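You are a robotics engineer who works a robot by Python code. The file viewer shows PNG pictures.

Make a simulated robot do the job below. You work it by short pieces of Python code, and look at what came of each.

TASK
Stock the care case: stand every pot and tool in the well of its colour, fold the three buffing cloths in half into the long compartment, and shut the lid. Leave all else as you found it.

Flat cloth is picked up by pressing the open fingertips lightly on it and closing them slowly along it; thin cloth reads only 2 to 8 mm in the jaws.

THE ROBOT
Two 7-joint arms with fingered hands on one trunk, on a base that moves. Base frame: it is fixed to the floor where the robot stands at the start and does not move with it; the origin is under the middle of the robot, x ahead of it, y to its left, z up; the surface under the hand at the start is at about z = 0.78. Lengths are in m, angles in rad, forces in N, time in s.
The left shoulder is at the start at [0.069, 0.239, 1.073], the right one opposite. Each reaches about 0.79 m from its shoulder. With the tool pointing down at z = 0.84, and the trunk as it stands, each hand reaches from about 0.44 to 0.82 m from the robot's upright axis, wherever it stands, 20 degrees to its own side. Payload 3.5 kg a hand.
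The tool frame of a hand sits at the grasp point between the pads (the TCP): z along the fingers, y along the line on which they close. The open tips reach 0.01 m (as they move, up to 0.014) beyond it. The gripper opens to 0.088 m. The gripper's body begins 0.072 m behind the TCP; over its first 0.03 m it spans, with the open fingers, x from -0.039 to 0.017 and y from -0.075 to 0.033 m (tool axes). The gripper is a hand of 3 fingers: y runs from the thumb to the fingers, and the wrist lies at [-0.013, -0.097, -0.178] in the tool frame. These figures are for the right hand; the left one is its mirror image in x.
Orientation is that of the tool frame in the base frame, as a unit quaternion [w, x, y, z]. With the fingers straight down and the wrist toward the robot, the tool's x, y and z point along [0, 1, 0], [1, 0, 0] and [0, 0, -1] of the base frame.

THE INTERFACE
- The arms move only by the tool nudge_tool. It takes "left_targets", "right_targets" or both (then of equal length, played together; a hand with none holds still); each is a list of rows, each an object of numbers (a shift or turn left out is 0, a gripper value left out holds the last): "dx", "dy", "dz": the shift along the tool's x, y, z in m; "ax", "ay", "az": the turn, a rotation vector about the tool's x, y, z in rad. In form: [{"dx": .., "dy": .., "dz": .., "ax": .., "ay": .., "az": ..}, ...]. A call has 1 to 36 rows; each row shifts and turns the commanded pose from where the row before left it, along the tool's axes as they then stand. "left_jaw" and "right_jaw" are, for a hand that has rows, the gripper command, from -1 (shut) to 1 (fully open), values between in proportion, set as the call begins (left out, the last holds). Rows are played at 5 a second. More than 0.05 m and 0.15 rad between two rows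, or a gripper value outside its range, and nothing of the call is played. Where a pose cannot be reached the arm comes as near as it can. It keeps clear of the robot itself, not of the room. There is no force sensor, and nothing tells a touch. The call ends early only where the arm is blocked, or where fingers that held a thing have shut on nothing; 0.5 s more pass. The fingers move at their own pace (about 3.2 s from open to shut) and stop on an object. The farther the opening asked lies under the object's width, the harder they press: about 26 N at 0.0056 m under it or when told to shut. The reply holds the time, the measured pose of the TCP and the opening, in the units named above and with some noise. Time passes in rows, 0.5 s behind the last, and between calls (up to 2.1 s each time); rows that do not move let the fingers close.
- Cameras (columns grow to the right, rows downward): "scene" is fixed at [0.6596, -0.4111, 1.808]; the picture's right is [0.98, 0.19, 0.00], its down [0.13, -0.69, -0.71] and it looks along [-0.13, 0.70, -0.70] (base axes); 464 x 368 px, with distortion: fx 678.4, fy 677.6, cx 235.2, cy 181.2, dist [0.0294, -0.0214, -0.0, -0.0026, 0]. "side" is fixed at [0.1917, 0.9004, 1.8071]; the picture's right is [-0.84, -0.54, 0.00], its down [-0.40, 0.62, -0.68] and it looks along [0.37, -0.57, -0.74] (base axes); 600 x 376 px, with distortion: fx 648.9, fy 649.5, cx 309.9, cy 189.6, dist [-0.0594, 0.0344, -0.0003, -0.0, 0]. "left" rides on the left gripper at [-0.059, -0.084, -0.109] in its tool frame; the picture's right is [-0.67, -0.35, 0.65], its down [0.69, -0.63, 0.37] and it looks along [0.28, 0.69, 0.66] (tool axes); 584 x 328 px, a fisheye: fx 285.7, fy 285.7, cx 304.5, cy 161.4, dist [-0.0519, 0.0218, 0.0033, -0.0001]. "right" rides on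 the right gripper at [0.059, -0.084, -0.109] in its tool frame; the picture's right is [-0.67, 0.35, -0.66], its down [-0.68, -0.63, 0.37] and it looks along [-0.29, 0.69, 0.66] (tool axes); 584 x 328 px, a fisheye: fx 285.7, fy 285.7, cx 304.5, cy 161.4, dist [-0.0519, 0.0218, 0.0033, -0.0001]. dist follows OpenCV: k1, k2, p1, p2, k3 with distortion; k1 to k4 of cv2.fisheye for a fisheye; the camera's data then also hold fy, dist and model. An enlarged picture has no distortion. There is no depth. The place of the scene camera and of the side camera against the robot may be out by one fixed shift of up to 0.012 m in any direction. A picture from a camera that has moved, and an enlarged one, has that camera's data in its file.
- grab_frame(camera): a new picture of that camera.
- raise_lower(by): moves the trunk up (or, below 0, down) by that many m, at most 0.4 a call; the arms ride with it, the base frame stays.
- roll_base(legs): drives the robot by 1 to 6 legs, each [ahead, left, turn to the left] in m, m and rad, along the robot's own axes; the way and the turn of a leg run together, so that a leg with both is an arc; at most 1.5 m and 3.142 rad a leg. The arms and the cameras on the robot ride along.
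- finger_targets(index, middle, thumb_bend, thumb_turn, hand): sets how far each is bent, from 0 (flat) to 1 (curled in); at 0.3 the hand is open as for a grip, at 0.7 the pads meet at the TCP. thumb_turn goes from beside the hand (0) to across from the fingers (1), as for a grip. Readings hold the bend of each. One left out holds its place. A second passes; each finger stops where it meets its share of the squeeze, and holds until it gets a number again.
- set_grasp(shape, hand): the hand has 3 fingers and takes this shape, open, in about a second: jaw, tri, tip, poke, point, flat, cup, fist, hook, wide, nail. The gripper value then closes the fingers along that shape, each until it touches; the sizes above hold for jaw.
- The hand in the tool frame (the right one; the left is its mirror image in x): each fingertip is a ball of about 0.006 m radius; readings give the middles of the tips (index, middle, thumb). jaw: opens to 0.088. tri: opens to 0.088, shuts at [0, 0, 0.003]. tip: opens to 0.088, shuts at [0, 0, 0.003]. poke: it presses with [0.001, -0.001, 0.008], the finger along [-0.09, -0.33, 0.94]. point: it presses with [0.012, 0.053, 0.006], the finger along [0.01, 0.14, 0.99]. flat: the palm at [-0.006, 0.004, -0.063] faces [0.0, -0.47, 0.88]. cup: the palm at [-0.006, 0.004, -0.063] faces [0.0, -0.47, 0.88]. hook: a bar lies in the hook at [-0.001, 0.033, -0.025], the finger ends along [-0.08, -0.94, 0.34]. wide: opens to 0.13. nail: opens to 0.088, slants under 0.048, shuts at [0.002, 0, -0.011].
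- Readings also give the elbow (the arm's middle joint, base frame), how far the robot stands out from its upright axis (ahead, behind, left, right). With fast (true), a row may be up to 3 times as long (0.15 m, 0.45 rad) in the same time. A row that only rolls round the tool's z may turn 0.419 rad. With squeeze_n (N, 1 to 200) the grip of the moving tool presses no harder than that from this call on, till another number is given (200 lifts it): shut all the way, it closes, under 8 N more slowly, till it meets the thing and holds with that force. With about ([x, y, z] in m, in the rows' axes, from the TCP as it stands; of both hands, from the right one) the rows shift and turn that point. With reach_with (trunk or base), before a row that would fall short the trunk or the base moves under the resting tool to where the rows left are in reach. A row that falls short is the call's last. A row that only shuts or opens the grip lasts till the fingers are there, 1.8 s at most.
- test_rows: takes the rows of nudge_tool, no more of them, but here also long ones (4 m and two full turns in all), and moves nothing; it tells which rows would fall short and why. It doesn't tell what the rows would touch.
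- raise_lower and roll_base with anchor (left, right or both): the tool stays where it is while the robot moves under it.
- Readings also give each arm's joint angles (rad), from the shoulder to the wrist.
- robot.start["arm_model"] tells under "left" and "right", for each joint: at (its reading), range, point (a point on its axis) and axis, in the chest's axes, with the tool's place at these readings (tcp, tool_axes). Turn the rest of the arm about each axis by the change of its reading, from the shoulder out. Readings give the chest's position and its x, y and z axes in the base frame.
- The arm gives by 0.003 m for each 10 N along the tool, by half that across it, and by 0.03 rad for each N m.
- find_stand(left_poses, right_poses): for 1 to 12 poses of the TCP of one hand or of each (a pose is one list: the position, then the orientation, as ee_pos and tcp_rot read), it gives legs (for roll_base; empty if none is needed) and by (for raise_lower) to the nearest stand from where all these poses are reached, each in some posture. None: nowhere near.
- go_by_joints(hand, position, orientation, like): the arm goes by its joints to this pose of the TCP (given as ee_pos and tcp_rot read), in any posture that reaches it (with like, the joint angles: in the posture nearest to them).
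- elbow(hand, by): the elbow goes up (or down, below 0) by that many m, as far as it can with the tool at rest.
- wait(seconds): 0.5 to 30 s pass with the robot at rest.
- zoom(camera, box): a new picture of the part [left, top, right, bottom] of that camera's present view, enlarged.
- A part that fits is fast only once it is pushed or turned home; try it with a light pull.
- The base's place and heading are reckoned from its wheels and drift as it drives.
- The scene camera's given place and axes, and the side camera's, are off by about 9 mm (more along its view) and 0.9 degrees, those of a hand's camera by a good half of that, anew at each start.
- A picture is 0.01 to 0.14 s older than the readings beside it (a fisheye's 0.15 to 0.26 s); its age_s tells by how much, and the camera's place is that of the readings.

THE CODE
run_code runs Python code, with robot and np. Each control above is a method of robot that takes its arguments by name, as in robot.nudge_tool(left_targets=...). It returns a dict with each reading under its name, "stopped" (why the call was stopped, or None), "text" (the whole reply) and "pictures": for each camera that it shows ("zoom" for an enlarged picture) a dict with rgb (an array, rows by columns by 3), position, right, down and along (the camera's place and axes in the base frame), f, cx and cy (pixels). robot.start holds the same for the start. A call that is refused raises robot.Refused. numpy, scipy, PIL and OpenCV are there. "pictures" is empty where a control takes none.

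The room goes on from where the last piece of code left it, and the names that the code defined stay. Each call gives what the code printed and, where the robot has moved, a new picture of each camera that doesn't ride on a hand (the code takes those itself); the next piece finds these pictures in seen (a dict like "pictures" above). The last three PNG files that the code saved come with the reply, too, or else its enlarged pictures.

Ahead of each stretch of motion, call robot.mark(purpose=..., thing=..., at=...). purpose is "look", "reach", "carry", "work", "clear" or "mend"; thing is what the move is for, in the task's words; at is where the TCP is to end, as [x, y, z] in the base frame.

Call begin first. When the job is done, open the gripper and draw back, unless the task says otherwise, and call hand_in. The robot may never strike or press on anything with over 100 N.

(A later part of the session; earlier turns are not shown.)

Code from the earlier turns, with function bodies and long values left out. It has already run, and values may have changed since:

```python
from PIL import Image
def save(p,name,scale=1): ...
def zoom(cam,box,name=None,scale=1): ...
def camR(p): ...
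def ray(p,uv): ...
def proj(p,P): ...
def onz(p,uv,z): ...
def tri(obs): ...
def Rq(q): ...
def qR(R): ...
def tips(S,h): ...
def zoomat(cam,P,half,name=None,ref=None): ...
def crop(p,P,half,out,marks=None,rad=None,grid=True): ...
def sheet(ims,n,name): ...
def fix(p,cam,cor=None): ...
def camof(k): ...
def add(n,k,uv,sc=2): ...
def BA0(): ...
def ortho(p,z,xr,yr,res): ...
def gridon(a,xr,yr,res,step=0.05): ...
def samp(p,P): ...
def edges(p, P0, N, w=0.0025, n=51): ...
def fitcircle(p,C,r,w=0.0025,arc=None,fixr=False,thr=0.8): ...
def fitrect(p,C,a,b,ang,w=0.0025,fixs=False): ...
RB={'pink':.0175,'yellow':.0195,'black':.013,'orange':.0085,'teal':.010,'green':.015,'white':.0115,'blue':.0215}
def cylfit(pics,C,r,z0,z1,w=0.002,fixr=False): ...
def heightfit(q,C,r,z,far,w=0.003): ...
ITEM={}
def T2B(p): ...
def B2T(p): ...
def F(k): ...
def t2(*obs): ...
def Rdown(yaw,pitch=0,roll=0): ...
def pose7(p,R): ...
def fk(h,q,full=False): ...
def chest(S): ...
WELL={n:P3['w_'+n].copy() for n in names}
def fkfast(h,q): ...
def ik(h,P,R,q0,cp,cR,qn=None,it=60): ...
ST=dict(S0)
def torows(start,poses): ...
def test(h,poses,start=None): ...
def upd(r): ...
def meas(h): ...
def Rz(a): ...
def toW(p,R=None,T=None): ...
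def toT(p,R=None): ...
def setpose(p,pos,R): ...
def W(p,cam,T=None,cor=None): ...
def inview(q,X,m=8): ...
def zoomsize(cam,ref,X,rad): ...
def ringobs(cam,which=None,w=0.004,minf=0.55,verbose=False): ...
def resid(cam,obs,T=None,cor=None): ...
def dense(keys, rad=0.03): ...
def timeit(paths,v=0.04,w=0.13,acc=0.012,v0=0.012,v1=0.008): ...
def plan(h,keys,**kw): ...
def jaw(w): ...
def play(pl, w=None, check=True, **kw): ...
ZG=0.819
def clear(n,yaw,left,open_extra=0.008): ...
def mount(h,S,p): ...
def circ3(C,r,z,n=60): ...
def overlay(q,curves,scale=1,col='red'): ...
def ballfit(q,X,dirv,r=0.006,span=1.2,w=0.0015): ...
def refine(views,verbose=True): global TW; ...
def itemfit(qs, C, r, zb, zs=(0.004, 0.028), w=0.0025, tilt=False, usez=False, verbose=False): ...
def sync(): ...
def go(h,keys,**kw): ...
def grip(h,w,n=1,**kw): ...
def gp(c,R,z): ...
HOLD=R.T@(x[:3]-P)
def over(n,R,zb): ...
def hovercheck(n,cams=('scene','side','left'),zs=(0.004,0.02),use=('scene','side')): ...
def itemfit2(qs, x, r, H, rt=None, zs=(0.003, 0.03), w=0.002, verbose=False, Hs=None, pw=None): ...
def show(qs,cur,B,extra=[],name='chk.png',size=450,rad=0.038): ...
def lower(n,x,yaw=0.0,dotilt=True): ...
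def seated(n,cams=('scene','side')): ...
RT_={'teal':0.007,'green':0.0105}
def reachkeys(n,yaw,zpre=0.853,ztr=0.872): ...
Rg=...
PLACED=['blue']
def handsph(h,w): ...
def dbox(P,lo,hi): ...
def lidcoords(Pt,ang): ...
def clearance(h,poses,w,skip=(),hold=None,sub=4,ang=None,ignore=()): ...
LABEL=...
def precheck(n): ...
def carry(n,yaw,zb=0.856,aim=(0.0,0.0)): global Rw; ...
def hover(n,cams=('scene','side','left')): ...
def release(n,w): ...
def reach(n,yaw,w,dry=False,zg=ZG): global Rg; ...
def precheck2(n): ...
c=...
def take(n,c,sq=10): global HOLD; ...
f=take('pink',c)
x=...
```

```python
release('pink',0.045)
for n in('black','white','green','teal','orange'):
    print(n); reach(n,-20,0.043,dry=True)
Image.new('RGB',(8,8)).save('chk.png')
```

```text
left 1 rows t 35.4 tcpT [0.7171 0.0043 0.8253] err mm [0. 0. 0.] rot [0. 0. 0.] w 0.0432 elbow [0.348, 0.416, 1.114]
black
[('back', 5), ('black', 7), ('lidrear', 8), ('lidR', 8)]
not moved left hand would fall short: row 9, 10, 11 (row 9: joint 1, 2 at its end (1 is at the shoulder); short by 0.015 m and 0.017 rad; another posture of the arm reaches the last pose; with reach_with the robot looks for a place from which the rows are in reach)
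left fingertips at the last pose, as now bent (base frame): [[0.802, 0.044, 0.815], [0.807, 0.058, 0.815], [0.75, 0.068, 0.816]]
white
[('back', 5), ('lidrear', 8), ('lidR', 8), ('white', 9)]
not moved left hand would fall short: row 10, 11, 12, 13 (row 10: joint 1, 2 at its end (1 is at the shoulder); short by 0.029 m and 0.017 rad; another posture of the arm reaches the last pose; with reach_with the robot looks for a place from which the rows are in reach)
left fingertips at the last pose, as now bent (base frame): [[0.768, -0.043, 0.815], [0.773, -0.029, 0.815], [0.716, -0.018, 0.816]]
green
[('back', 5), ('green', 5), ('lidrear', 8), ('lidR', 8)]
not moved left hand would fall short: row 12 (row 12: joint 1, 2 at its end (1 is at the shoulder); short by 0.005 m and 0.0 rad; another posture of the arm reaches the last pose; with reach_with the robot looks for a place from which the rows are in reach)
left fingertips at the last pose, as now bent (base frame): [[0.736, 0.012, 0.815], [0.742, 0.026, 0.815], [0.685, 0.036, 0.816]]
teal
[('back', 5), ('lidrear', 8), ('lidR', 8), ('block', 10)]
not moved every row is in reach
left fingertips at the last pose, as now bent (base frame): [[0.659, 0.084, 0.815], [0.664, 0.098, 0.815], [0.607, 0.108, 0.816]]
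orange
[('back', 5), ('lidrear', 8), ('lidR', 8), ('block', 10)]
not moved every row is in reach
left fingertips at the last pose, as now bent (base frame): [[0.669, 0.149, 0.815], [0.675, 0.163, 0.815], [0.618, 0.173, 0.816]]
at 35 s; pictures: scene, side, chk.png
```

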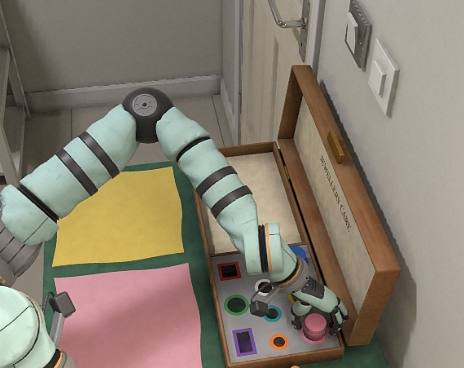

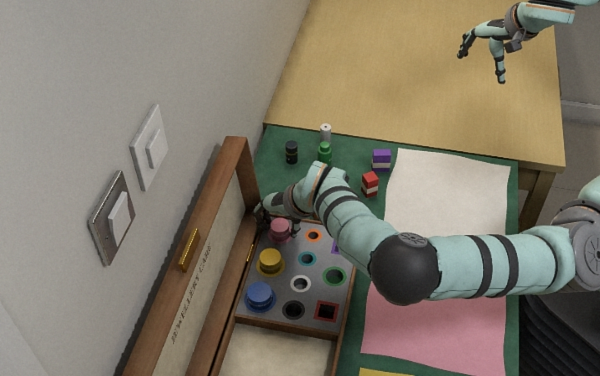

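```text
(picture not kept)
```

```python
def reach(n,yaw,w=None,dry=False,zg=ZG):
    global Rg
    keys,Rg=reachkeys(n,np.radians(yaw),zpre=zg)
    if len(keys)==4 and B2T(np.r_[ITEM[n]['c'],0])[0]<0.68: keys.pop(1)
    ps=plan('left',keys,v1=0.004,acc=0.008); cl=clearance('left',ps,w or ST['left_width'],skip=(PLACED[-1],)); print(cl)
    if dry or cl[0][1]<2: print('not moved',test('left',ps)['text'].split('\n')[0]); return
    robot.mark(purpose='reach',thing=LABEL[n],at=[float(v) for v in toT(gp(ITEM[n]['c'],Rg,zg))])
    play({'left':ps},w); print(ST['left_joint angles'],ST['chest position'])
    return True
RT_['orange']=0.0088
if reach('orange',0,zg=0.8185): c=precheck2('orange')
```

```text
[('back', 5), ('lidrear', 8), ('lidR', 8), ('block', 10)]
left 8 rows t 37.4 tcpT [ 0.6601 -0.078   0.8178] err mm [ 0.  -0.  -0.7] rot [-0.001  0.007  0.002] w 0.0435 elbow [0.382, 0.365, 1.142]
[-0.634, 2.239, 0.648, 1.953, 1.374, -0.909, 1.71] [0.064, -0.0223, 1.0183]
{(0, 'bot'): 1.0, (0, 's-1'): 0.8, (0, 's1'): 1.0, (0, 'top'): 0.7}
orange seen at [-0.67 -1.23] H 0.0553 0.86
in tool [ 0.6  0.1 36.8]
at 37 s; pictures: scene, side, chk.png
```

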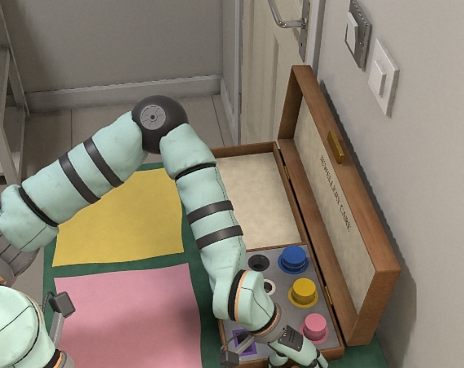

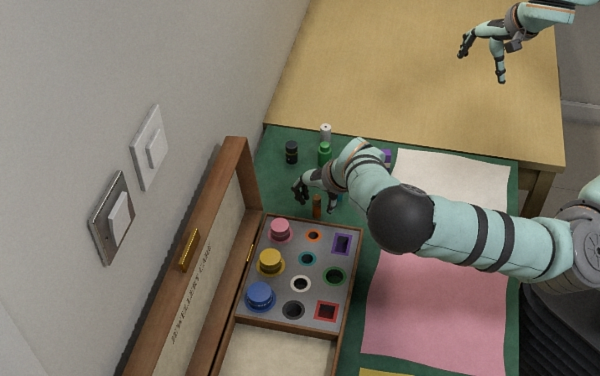

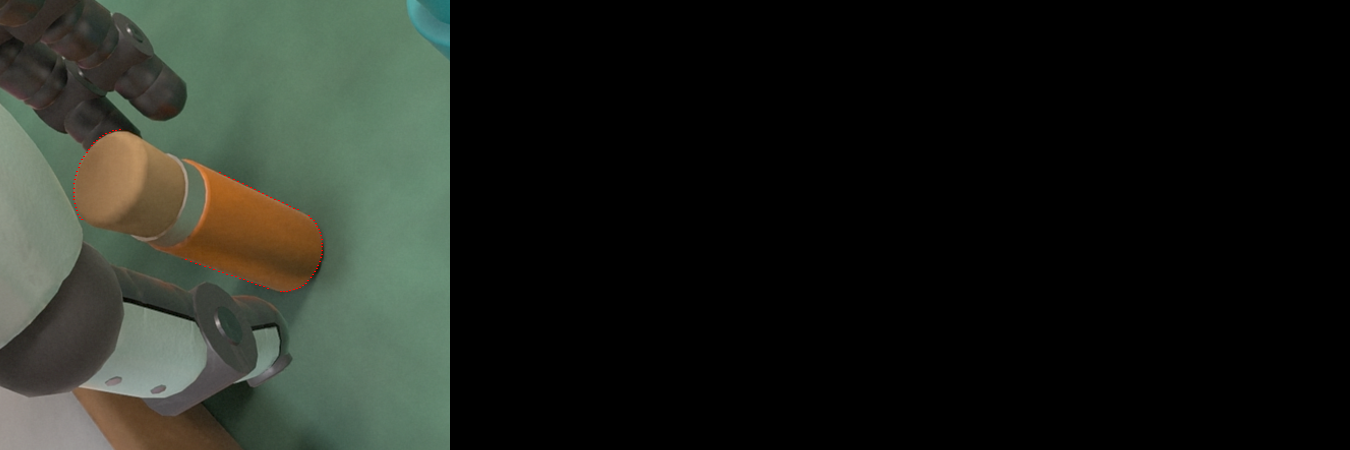

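```python
GOFF=np.array([0.0022,0.0001,0]); ITEM['orange']['top']=0.836
f=take('orange',c,sq=8)
if f>0.5 and ST['left_width']>0.008 and carry('orange',10,zb=0.846,aim=(0.0008,0.0005)): x,qs=hover('orange')
```

```text
left 1 rows t 38.0 tcpT [ 0.6591 -0.0791  0.8185] err mm [-0.2  0.2  0.7] rot [-0.    -0.003  0.   ] w 0.0435 elbow [0.383, 0.365, 1.142]
left 1 rows t 40.1 tcpT [ 0.6591 -0.0791  0.8184] err mm [ 0.   0.  -0.1] rot [0. 0. 0.] w 0.0097 elbow [0.383, 0.365, 1.142]
[[-0.006, 0.0084, 0.0039], [0.01, 0.0104, 0.0043], [-0.0011, -0.014, 0.002]]
{(0, 'bot'): 1.0, (0, 's-1'): 0.6, (0, 's1'): 1.0, (0, 'top'): 0.3}
moved [0.47 1.23] HOLD [0.0033 0.0009 0.0374] 0.73
[('right', 17), ('pink', 30), ('teal', 41), ('yellow', 69)]
left 7 rows t 41.8 tcpT [ 0.6519 -0.0059  0.8498] err mm [-0.2 -0.2 -0.4] rot [ 0.    -0.003 -0.001] w 0.0089 elbow [0.329, 0.436, 1.097]
[-0.372, 1.892, 0.586, 2.115, 1.475, -1.309, 1.747]
left ring shift [-0.52 -0.72  0.  ] 0.58
{(0, 'bot'): 1.0, (0, 's-1'): 0.9, (0, 's1'): 0.4, (0, 'top'): 0.9, (1, 'bot'): 1.0, (1, 's-1'): 0.8, (1, 's1'): 0.8, (1, 'top'): 0.7, (2, 'bot'): 0.1, (2, 's-1'): 0.5, (2, 's1'): 0.9, (2, 'top'): 0.3}
item-well mm [-0.2  -0.72] z 0.8123 tilt [-0.035  0.014] H 0.057 0.7 kin [0.69 0.26 4.14]
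at 42 s; pictures: scene, side, take.png, chk.png
```

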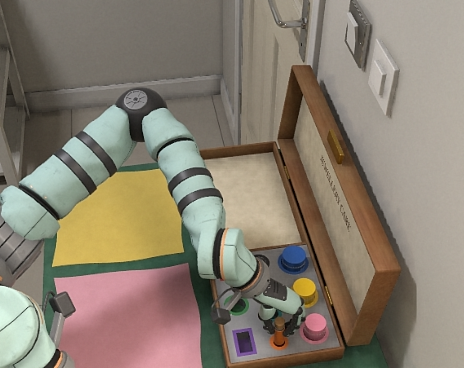

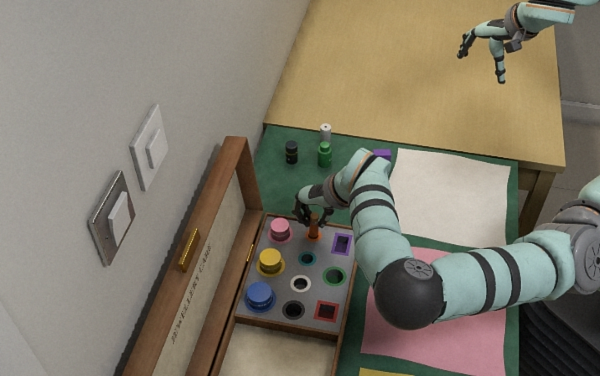

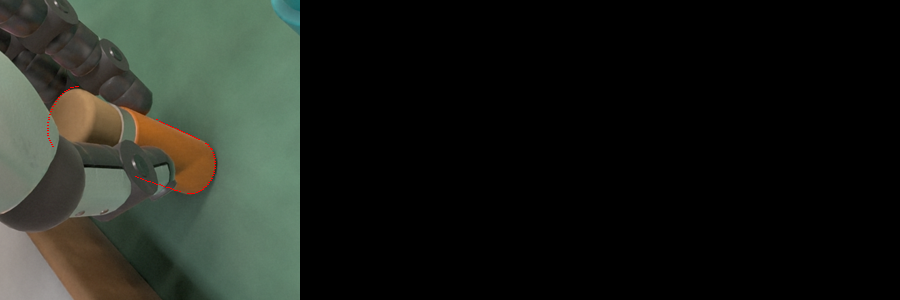

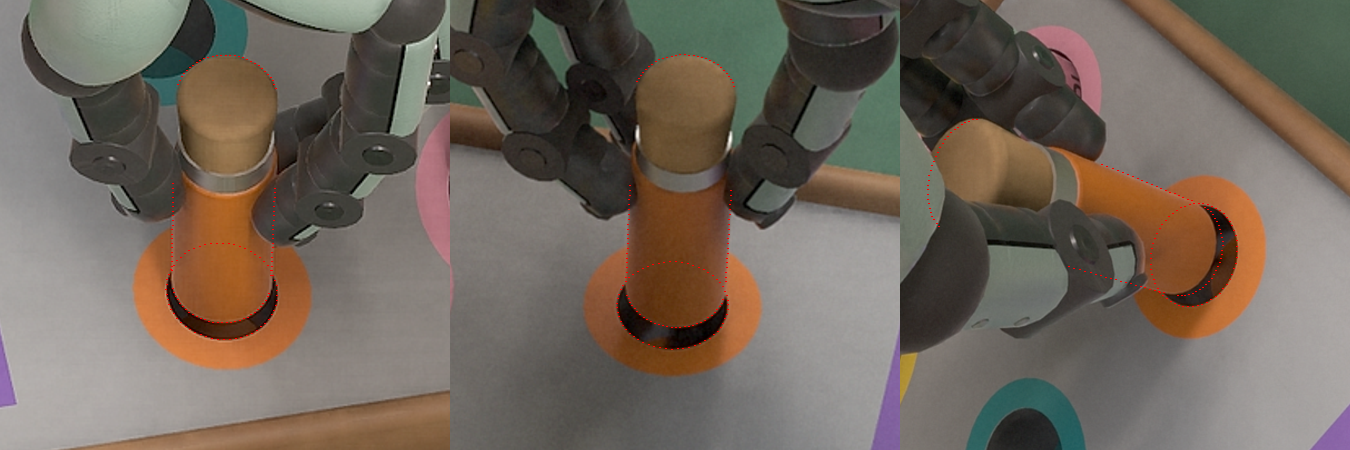

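```python
lower('orange',x); seated('orange')
```

```text
left 7 rows t 43.6 tcpT [ 0.6537 -0.0061  0.8239] err mm [0.2 0.3 0.2] rot [0.003 0.    0.003] w 0.0089 elbow [0.341, 0.422, 1.112]
at 44 s; pictures: scene, side, chk.png
```

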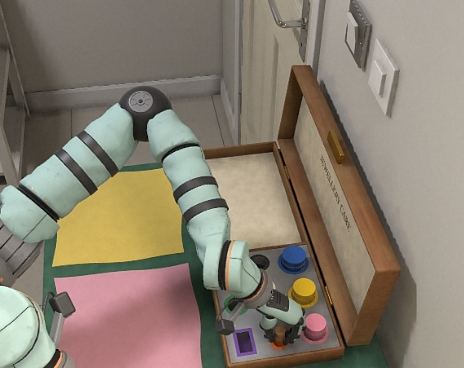

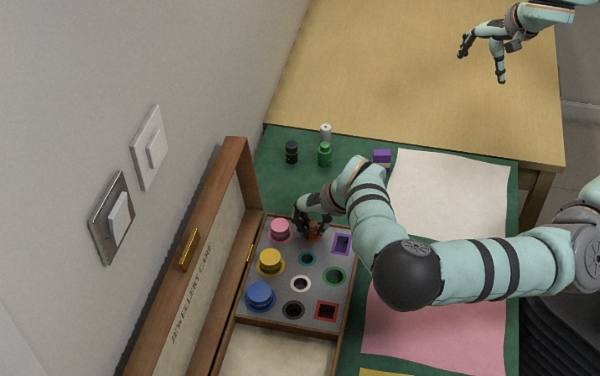

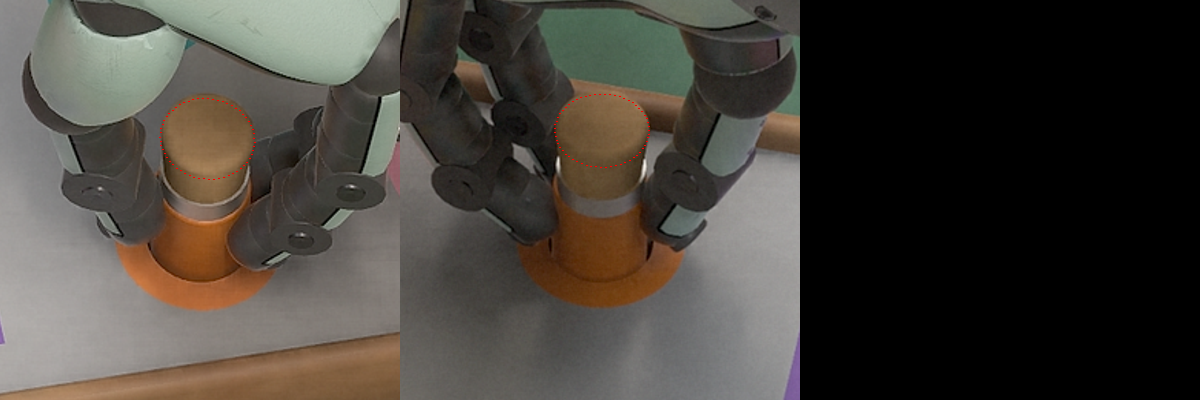

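```python
release('orange',0.034)
GOFF=np.array([0.0022,0.0001,0])
_c=ITEM['teal']['c'].copy(); ITEM['teal']['c']=_c+[-0.0004,-0.0009]
if reach('teal',-5,zg=0.8185): c=precheck2('teal')
```

```text
left 1 rows t 45.2 tcpT [ 0.6537 -0.0061  0.824 ] err mm [0.  0.  0.1] rot [0. 0. 0.] w 0.0315 elbow [0.341, 0.422, 1.112]
[('teal', 5), ('block', 8), ('pink', 8), ('right', 10)]
left 9 rows t 47.4 tcpT [ 0.6261 -0.1357  0.8187] err mm [0.1 0.  0.2] rot [-0.004  0.002  0.003] w 0.0319 elbow [0.403, 0.319, 1.159]
[-0.642, 2.414, 0.681, 1.97, 1.363, -0.88, 1.82] [0.0643, -0.0226, 1.0178]
{(0, 'bot'): 0.8, (0, 's-1'): 0.3, (0, 's1'): 0.9, (0, 'top'): 1.0}
teal seen at [-0.46 -0.65] H 0.0534 0.79
in tool [ 1.7 -0.4 37.7]
at 47 s; pictures: scene, side, chk.png
```

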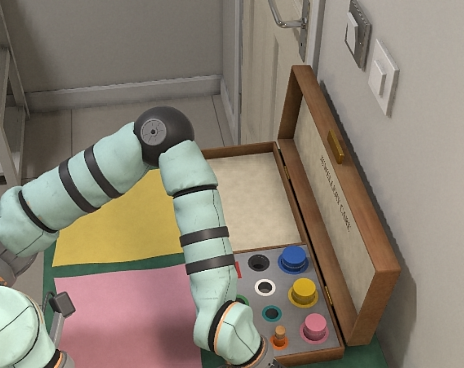

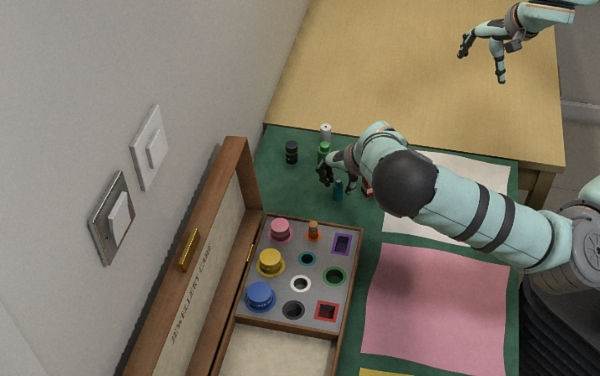

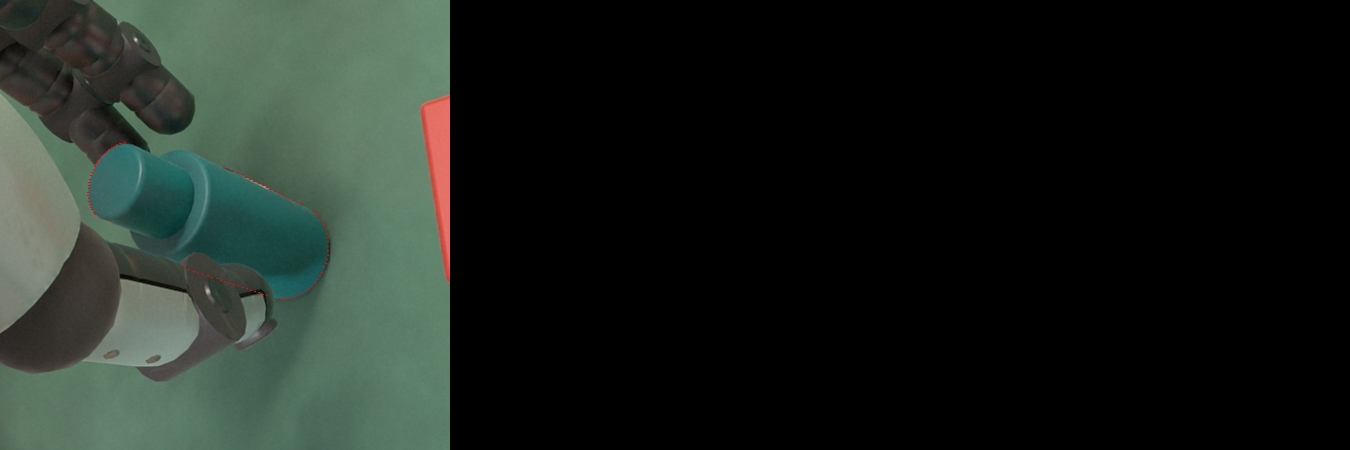

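```python
f=take('teal',c,sq=8)
if f>0.5 and ST['left_width']>0.008 and carry('teal',11,zb=0.858,aim=(0.0008,0.0008)): x,qs=hover('teal')
```

```text
left 1 rows t 49.1 tcpT [ 0.6263 -0.1357  0.819 ] err mm [0.2 0.1 0.3] rot [0. 0. 0.] w 0.0132 elbow [0.403, 0.319, 1.159]
[[-0.0056, 0.0118, 0.0036], [0.0104, 0.014, 0.0036], [-0.0002, -0.0137, 0.0021]]
{(0, 'bot'): 0.6, (0, 's-1'): 0.2, (0, 's1'): 0.7, (0, 'top'): 0.6}
moved [0.61 1.08] HOLD [ 0.0027 -0.      0.038 ] 0.51
[('orange', 17), ('yellow', 31), ('red', 32), ('pink', 41)]
left 10 rows t 51.5 tcpT [0.6533 0.0524 0.8507] err mm [-0.1 -0.1 -0.1] rot [ 0.007  0.002 -0.009] w 0.0138 elbow [0.283, 0.473, 1.026]
[-0.344, 1.576, 0.698, 2.155, 1.508, -1.518, 1.56]
left ring shift [-0.83 -0.14  0.  ] 0.53
{(0, 'bot'): 1.0, (0, 's-1'): 0.4, (0, 's1'): 0.2, (0, 'top'): 0.9, (1, 'bot'): 0.9, (1, 's-1'): 0.6, (1, 's1'): 0.6, (1, 'top'): 0.6, (2, 'bot'): 0.5, (2, 's-1'): 0.3, (2, 's1'): 0.2, (2, 'top'): 0.0}
item-well mm [0.76 1.33] z 0.8128 tilt [ 0.024 -0.008] H 0.0557 0.56 kin [0.69 0.95 4.47]
at 52 s; pictures: scene, side, take.png, chk.png
```

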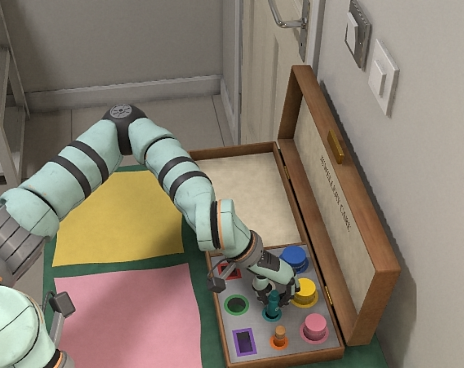

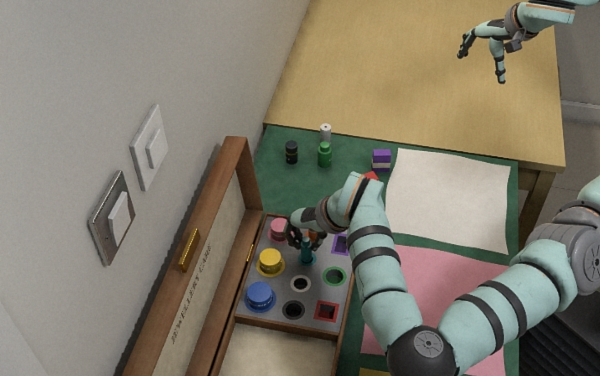

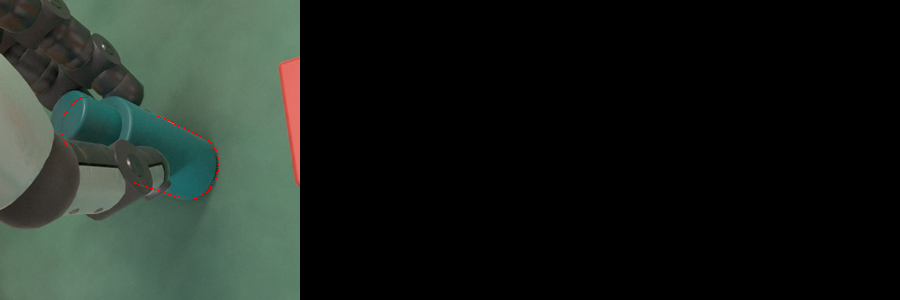

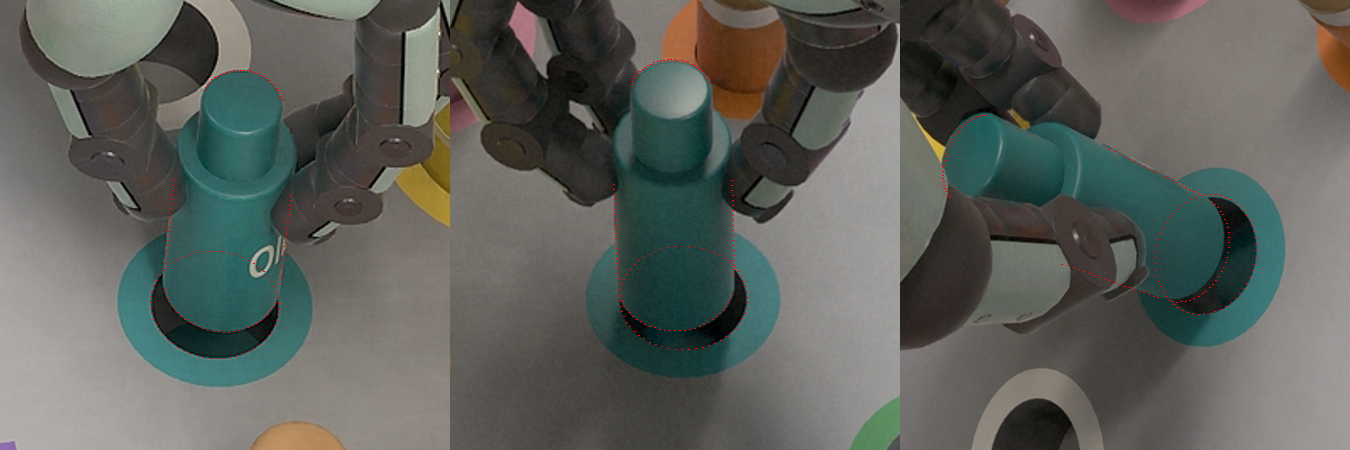

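```python
x_,f,cur=itemfit2(qs[:2],x,ITEM['teal']['r'],0.055,0.007,w=0.001,verbose=True); print(((x_[:2]-WELL['teal'][:2])*1e3).round(2),x_[2:])
ITEM['teal']['top']=0.836
lower('teal',x_); seated('teal')
```

```text
{(0, 'bot'): 1.0, (0, 's-1'): 0.6, (0, 's1'): 0.3, (0, 'top'): 0.9, (1, 'bot'): 0.9, (1, 's-1'): 0.8, (1, 's1'): 0.5, (1, 'top'): 0.6}
[0.71 1.35] [ 0.8128  0.0242 -0.0051  0.0555]
left 7 rows t 53.4 tcpT [0.6516 0.0511 0.8248] err mm [ 0.5 -0.7  0.5] rot [-0.006 -0.005  0.005] w 0.0138 elbow [0.279, 0.475, 1.016]
at 53 s; pictures: scene, side, chk.png
```

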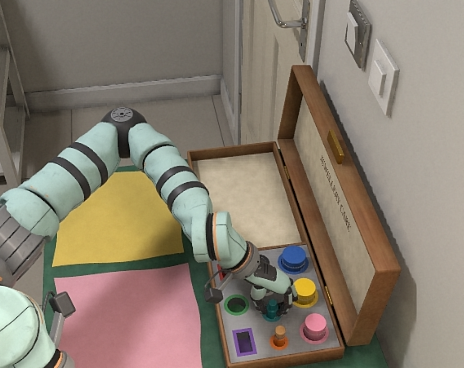

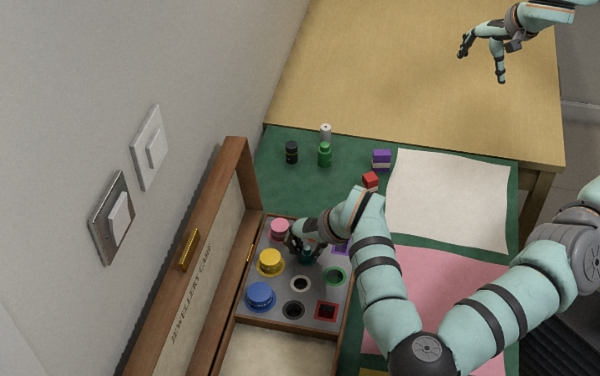

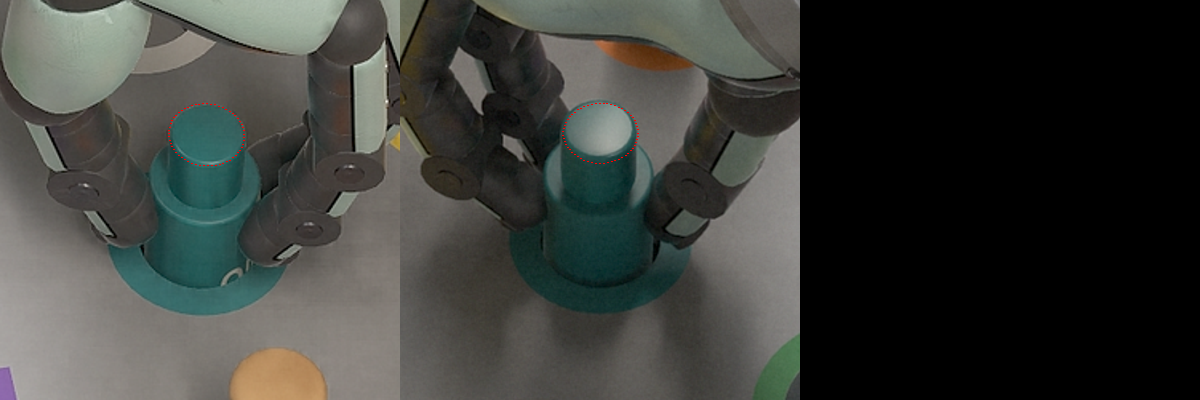

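```python
release('teal',0.034)
for n in('black','white','green','red','purple'):
    ITEM[n]['c0']=ITEM[n]['c'].copy(); ITEM[n]['c']=ITEM[n]['c']+[-0.0005,-0.001]
for n in('black','white','green'):
    print(n); reach(n,-15,0.041,dry=True)
Image.new('RGB',(8,8)).save('chk.png')
```

```text
left 1 rows t 54.9 tcpT [0.6517 0.0512 0.8249] err mm [0.  0.1 0.1] rot [0. 0. 0.] w 0.0307 elbow [0.279, 0.475, 1.016]
black
[('black', 6), ('block', 9), ('yellow', 14), ('pink', 22)]
not moved every row is in reach
white
[('white', 8), ('block', 9), ('yellow', 14), ('wood', 18)]
not moved every row is in reach
green
[('green', 4), ('block', 9), ('yellow', 14), ('white', 17)]
not moved every row is in reach
at 55 s; pictures: scene, side, chk.png
```

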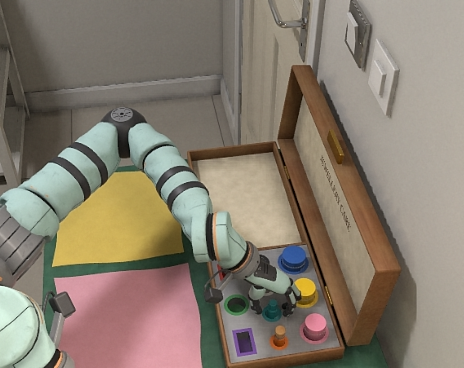

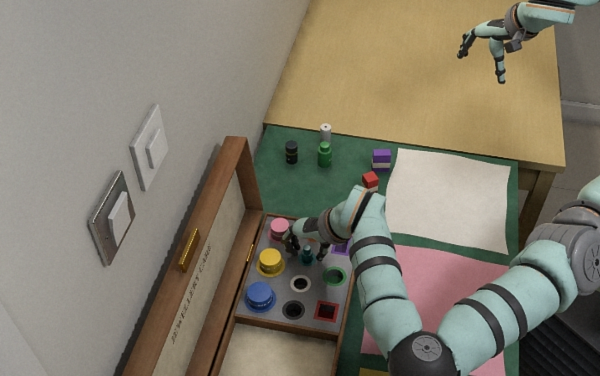

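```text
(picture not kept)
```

```python
if reach('white',-10,0.041): c=precheck2('white')
```

```text
[('white', 8), ('block', 9), ('yellow', 14), ('wood', 19)]
left 15 rows t 58.9 tcpT [ 0.683  -0.2928  0.8177] err mm [ 0.3  0.6 -1.3] rot [0.003 0.003 0.002] w 0.0409 elbow [0.484, 0.226, 0.925]
[1.3, 0.826, -0.614, 1.433, 1.216, -1.731, 1.356] [0.0648, -0.0231, 1.0177]
{(0, 'bot'): 1.0, (0, 's-1'): 0.6, (0, 's1'): 1.0, (0, 'top'): 0.9}
white seen at [1.32 0.42] H 0.0507 0.89
in tool [ 2.1  1.3 36.7]
at 59 s; pictures: scene, side, chk.png
```

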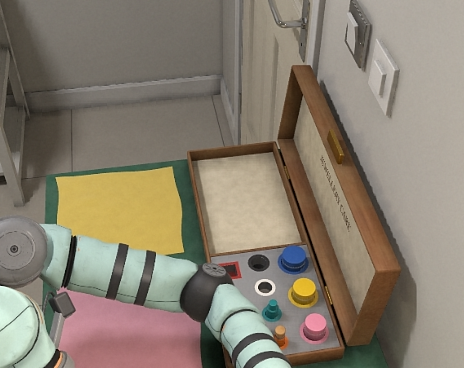

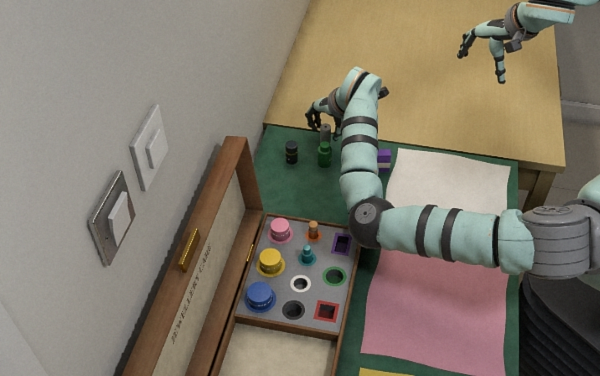

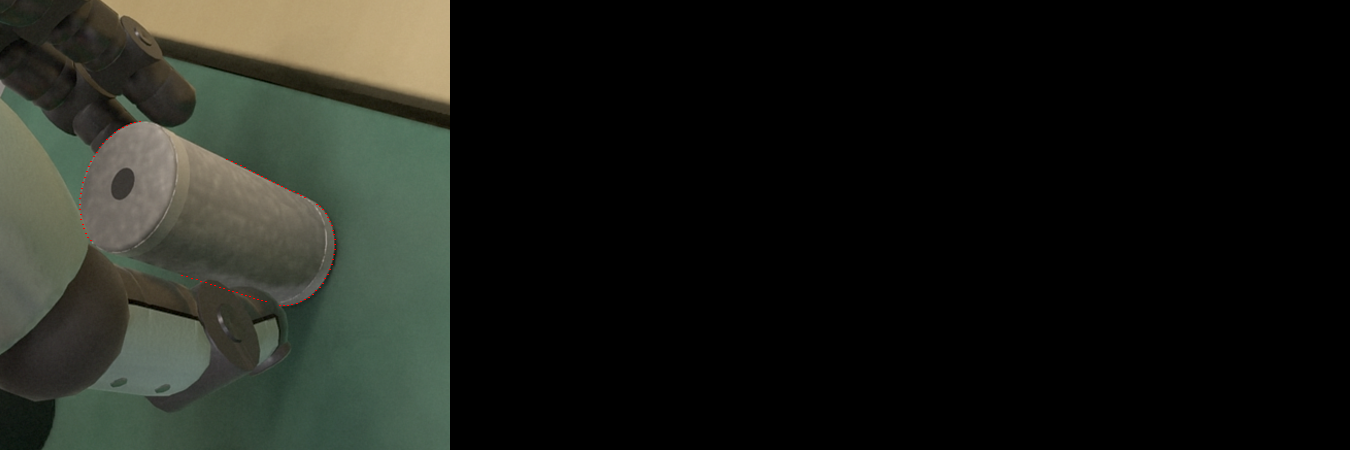

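```python
ITEM['white']['r']=0.012
f=take('white',c,sq=8)
if f>0.4 and ST['left_width']>0.008 and carry('white',15,zb=0.860,aim=(0.0003,0.0)): x,qs=hover('white')
```

```text
left 1 rows t 60.8 tcpT [ 0.6829 -0.2928  0.8179] err mm [-0.1  0.   0.2] rot [0. 0. 0.] w 0.0177 elbow [0.484, 0.226, 0.925]
[[-0.0056, 0.0132, 0.0031], [0.0091, 0.0129, 0.0036], [-0.0014, -0.0184, 0.0021]]
{(0, 'bot'): 0.9, (0, 's-1'): 0.4, (0, 's1'): 0.6, (0, 'top'): 0.5}
moved [-0.67  0.55] HOLD [0.0026 0.0006 0.0369] 0.62
[('orange', 18), ('teal', 18), ('green', 23), ('wood', 24)]
left 16 rows t 64.4 tcpT [0.6524 0.1103 0.8494] err mm [-0.   0.6 -0.3] rot [ 0.     0.    -0.003] w 0.0175 elbow [0.251, 0.468, 0.913]
[-0.105, 1.175, 0.742, 2.182, 1.55, -1.932, 1.452]
left ring shift [-0.79  1.08  0.  ] 0.69
{(0, 'bot'): 1.0, (0, 's-1'): 0.9, (0, 's1'): 0.5, (0, 'top'): 0.9, (1, 'bot'): 1.0, (1, 's-1'): 0.8, (1, 's1'): 1.0, (1, 'top'): 0.9, (2, 'bot'): 0.3, (2, 's-1'): 0.2, (2, 's1'): 0.4, (2, 'top'): 0.3}
item-well mm [-0.26 -0.31] z 0.8128 tilt [-0.034 -0.024] H 0.052 0.7 kin [0.27 0.59 4.21]
at 64 s; pictures: scene, side, take.png, chk.png
```

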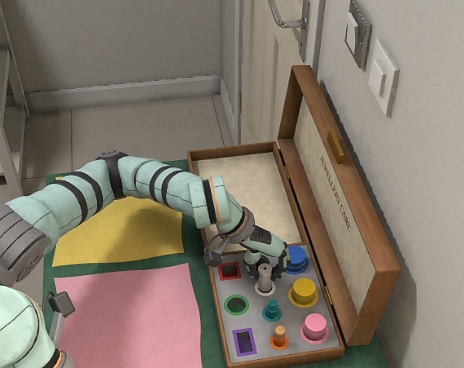

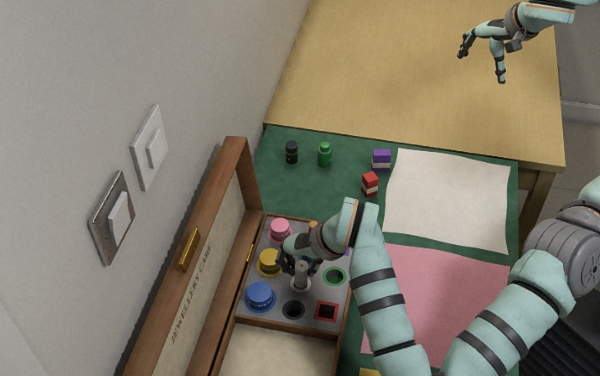

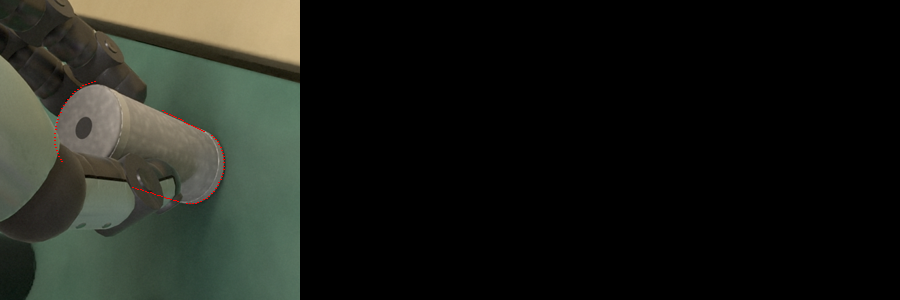

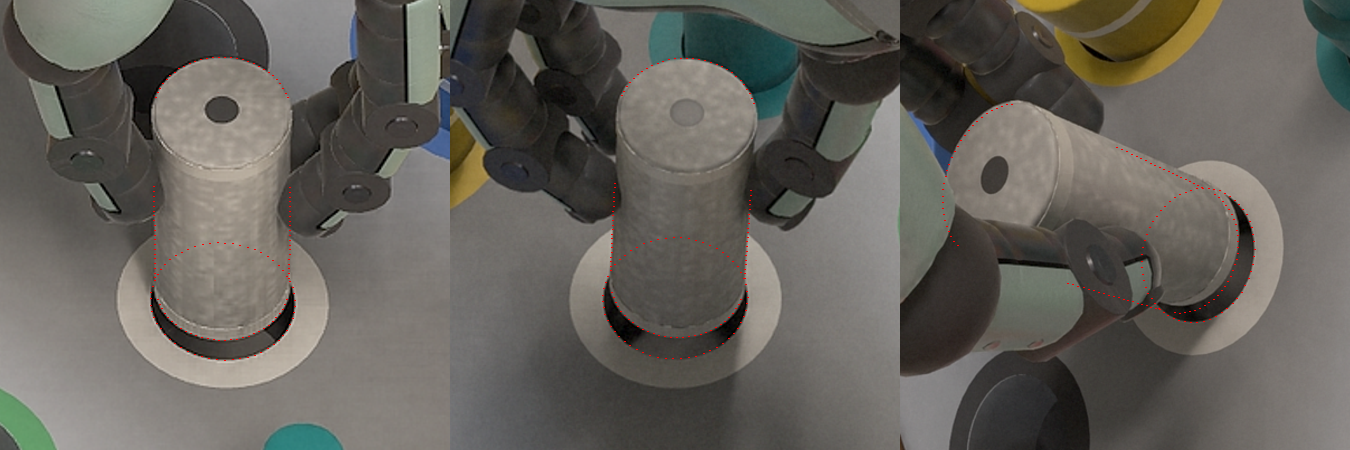

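```python
lower('white',x); seated('white')
```

```text
left 7 rows t 66.1 tcpT [0.6542 0.1105 0.823 ] err mm [ 0.2 -0.4  0.1] rot [ 0.    -0.003  0.   ] w 0.0184 elbow [0.248, 0.464, 0.901]
at 66 s; pictures: scene, side, chk.png
```

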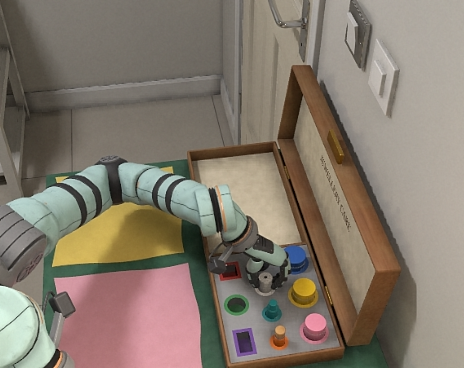

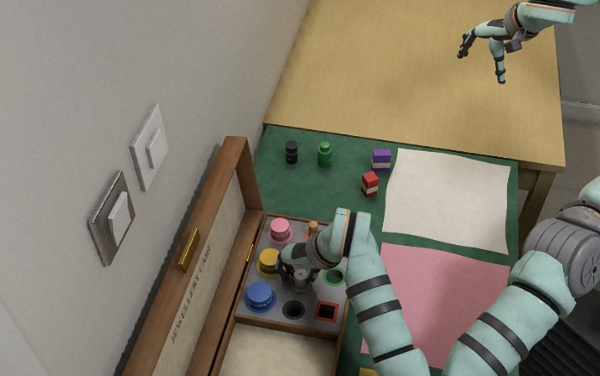

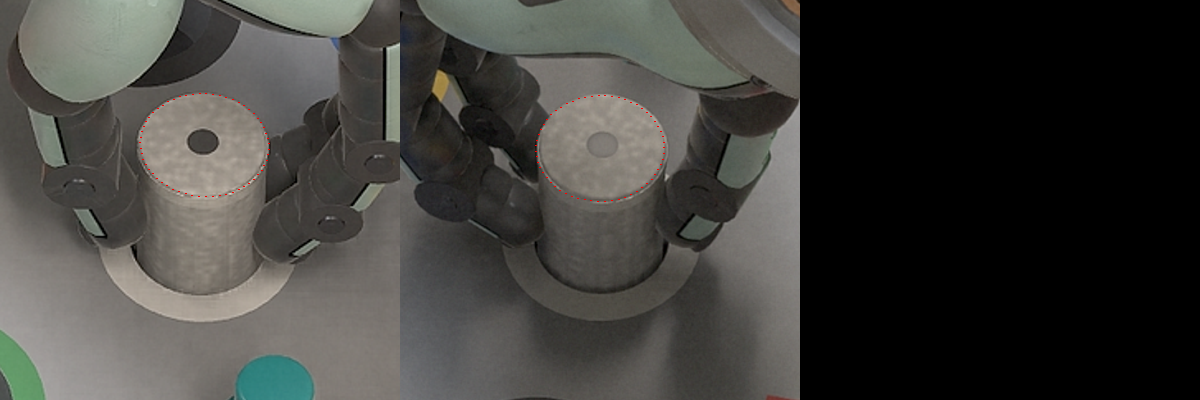

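```python
release('white',0.036)
ITEM['black']['c']=ITEM['black']['c0']+[0.0005,-0.0005]; ITEM['green']['c']=ITEM['green']['c0']+[0.0003,-0.0007]
if reach('black',-10,0.043): c=precheck2('black')
```

```text
left 1 rows t 67.5 tcpT [0.6546 0.1108 0.8229] err mm [ 0.2  0.4 -0.1] rot [-0.     0.003 -0.   ] w 0.0363 elbow [0.248, 0.464, 0.901]
[('yellow', 6), ('block', 6), ('black', 7), ('blue', 19)]
left 15 rows t 71.0 tcpT [ 0.7464 -0.224   0.8185] err mm [ 0.   0.3 -0.5] rot [0.003 0.003 0.001] w 0.0417 elbow [0.473, 0.269, 0.922]
[1.194, 0.935, -0.454, 1.374, 1.241, -1.634, 1.101] [0.0653, -0.023, 1.0166]
{(0, 'bot'): 0.7, (0, 's-1'): 0.4, (0, 's1'): 0.9, (0, 'top'): 0.8}
black seen at [-0.67  0.45] H 0.0494 0.72
in tool [ 2.1 -0.5 37.5]
at 71 s; pictures: scene, side, chk.png
```

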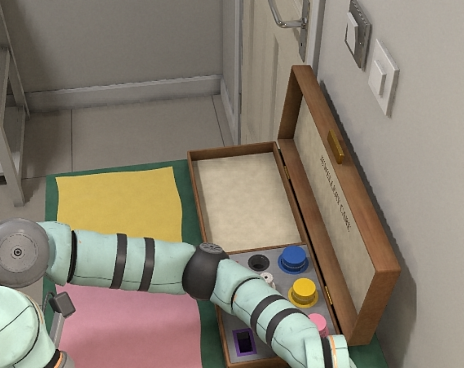

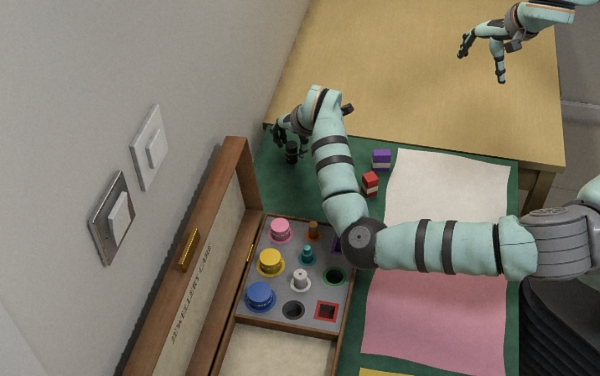

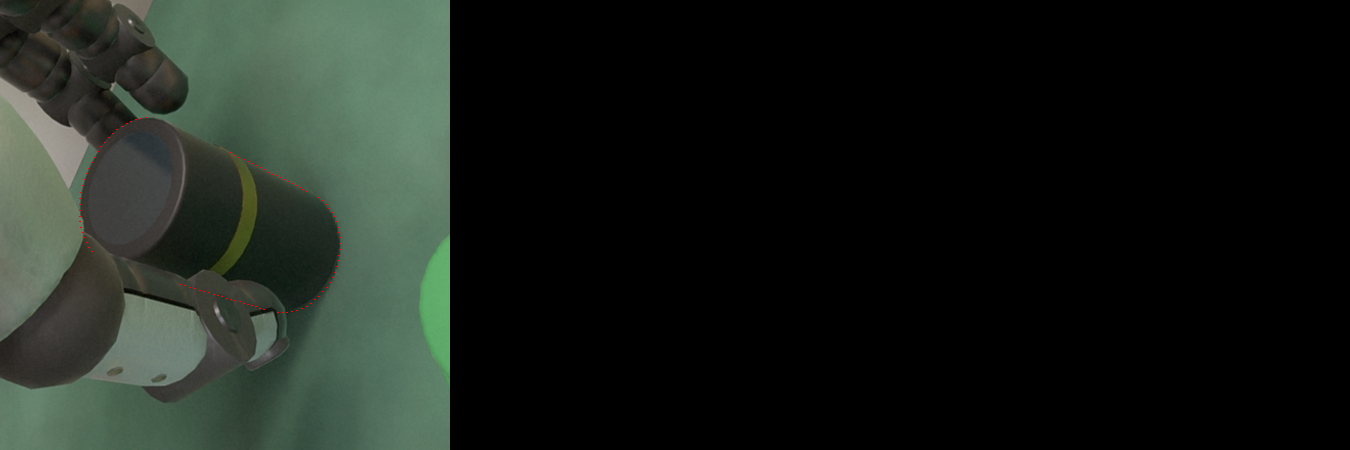

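```python
ITEM['black']['r']=0.0135; ITEM['black']['top']=0.830
f=take('black',c,sq=8)
if f>0.4 and ST['left_width']>0.008 and carry('black',26,zb=0.860,aim=(0.0005,0.0)): x,qs=hover('black')
```

```text
left 1 rows t 72.7 tcpT [ 0.7468 -0.2242  0.8187] err mm [ 0.4 -0.1  0.2] rot [-0.003  0.     0.   ] w 0.0193 elbow [0.473, 0.269, 0.922]
[[-0.0055, 0.0139, 0.0042], [0.0104, 0.0145, 0.0032], [-0.001, -0.0189, 0.0028]]
{(0, 'bot'): 0.6, (0, 's-1'): 0.4, (0, 's1'): 0.8, (0, 'top'): 0.7}
moved [0.04 0.53] HOLD [ 0.0028 -0.001   0.0377] 0.67
[('teal', 19), ('orange', 20), ('blue', 22), ('white', 23)]
left 16 rows t 76.3 tcpT [0.6545 0.1666 0.8501] err mm [ 0.3 -0.5 -0.4] rot [-0.001 -0.002 -0.   ] w 0.0191 elbow [0.229, 0.465, 0.891]
[-0.14, 1.072, 0.869, 2.168, 1.553, -2.086, 1.531]
left ring shift [-0.92 -0.33  0.  ] 0.4
{(0, 'bot'): 1.0, (0, 's-1'): 0.5, (0, 's1'): 0.7, (0, 'top'): 1.0, (1, 'bot'): 0.9, (1, 's-1'): 0.2, (1, 's1'): 0.6, (1, 'top'): 0.7, (2, 'bot'): 0.4, (2, 's-1'): 0.6, (2, 's1'): 0.0, (2, 'top'): 0.3}
item-well mm [ 0.29 -1.14] z 0.8128 tilt [ 0.037 -0.014] H 0.0494 0.6 kin [ 0.83 -0.53  4.1 ]
at 76 s; pictures: scene, side, take.png, chk.png
```

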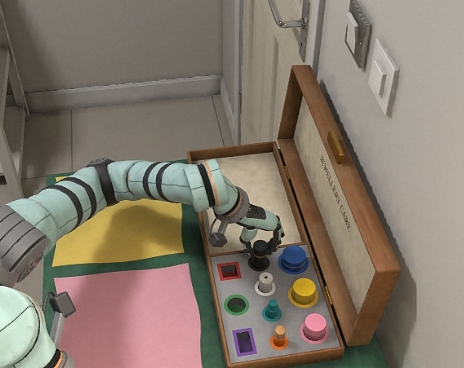

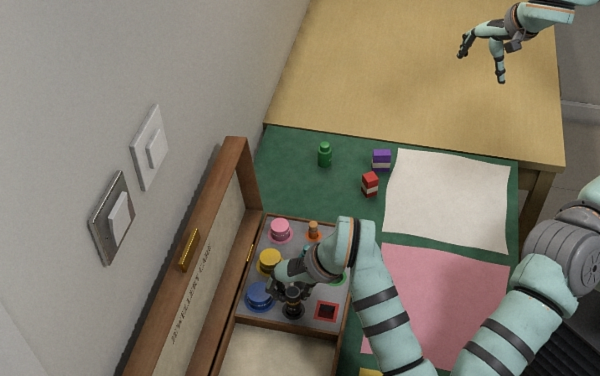

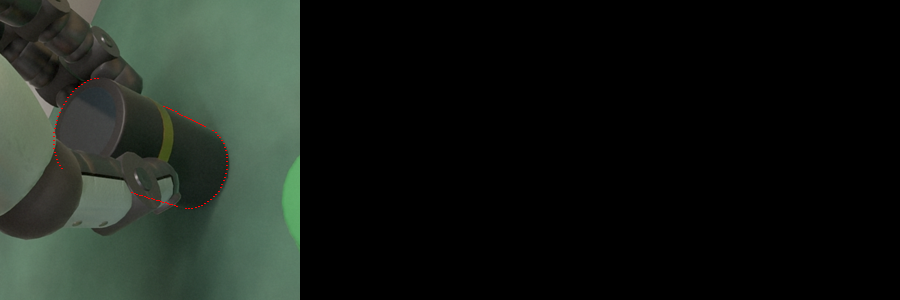

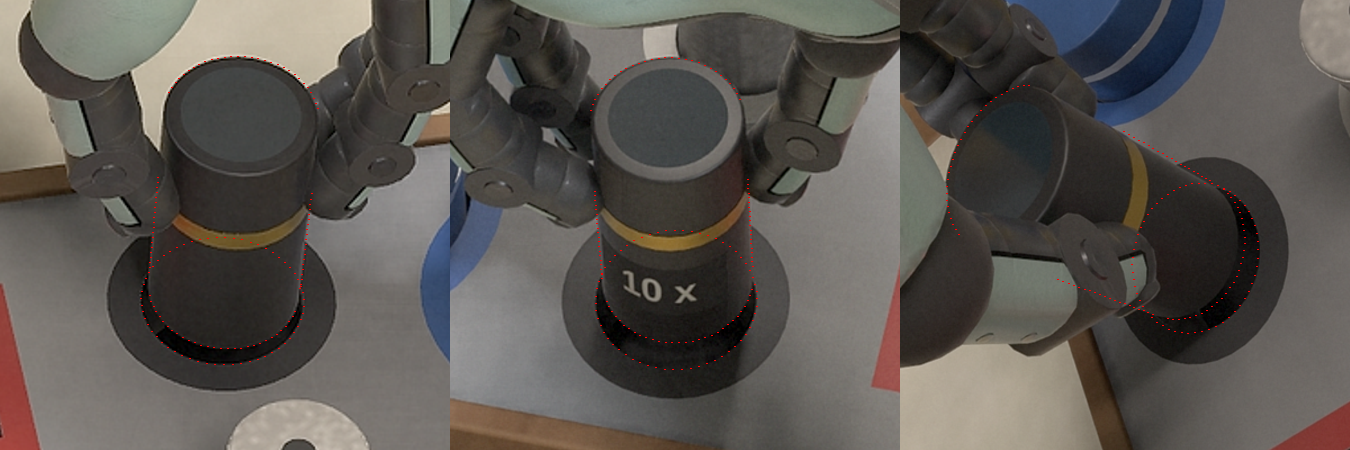

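```python
lower('black',x); seated('black')
```

```text
left 7 rows t 78.0 tcpT [0.6531 0.1695 0.8243] err mm [-0.7  0.5  0.6] rot [ 0.002 -0.001 -0.001] w 0.0191 elbow [0.213, 0.453, 0.862]
at 78 s; pictures: scene, side, chk.png
```

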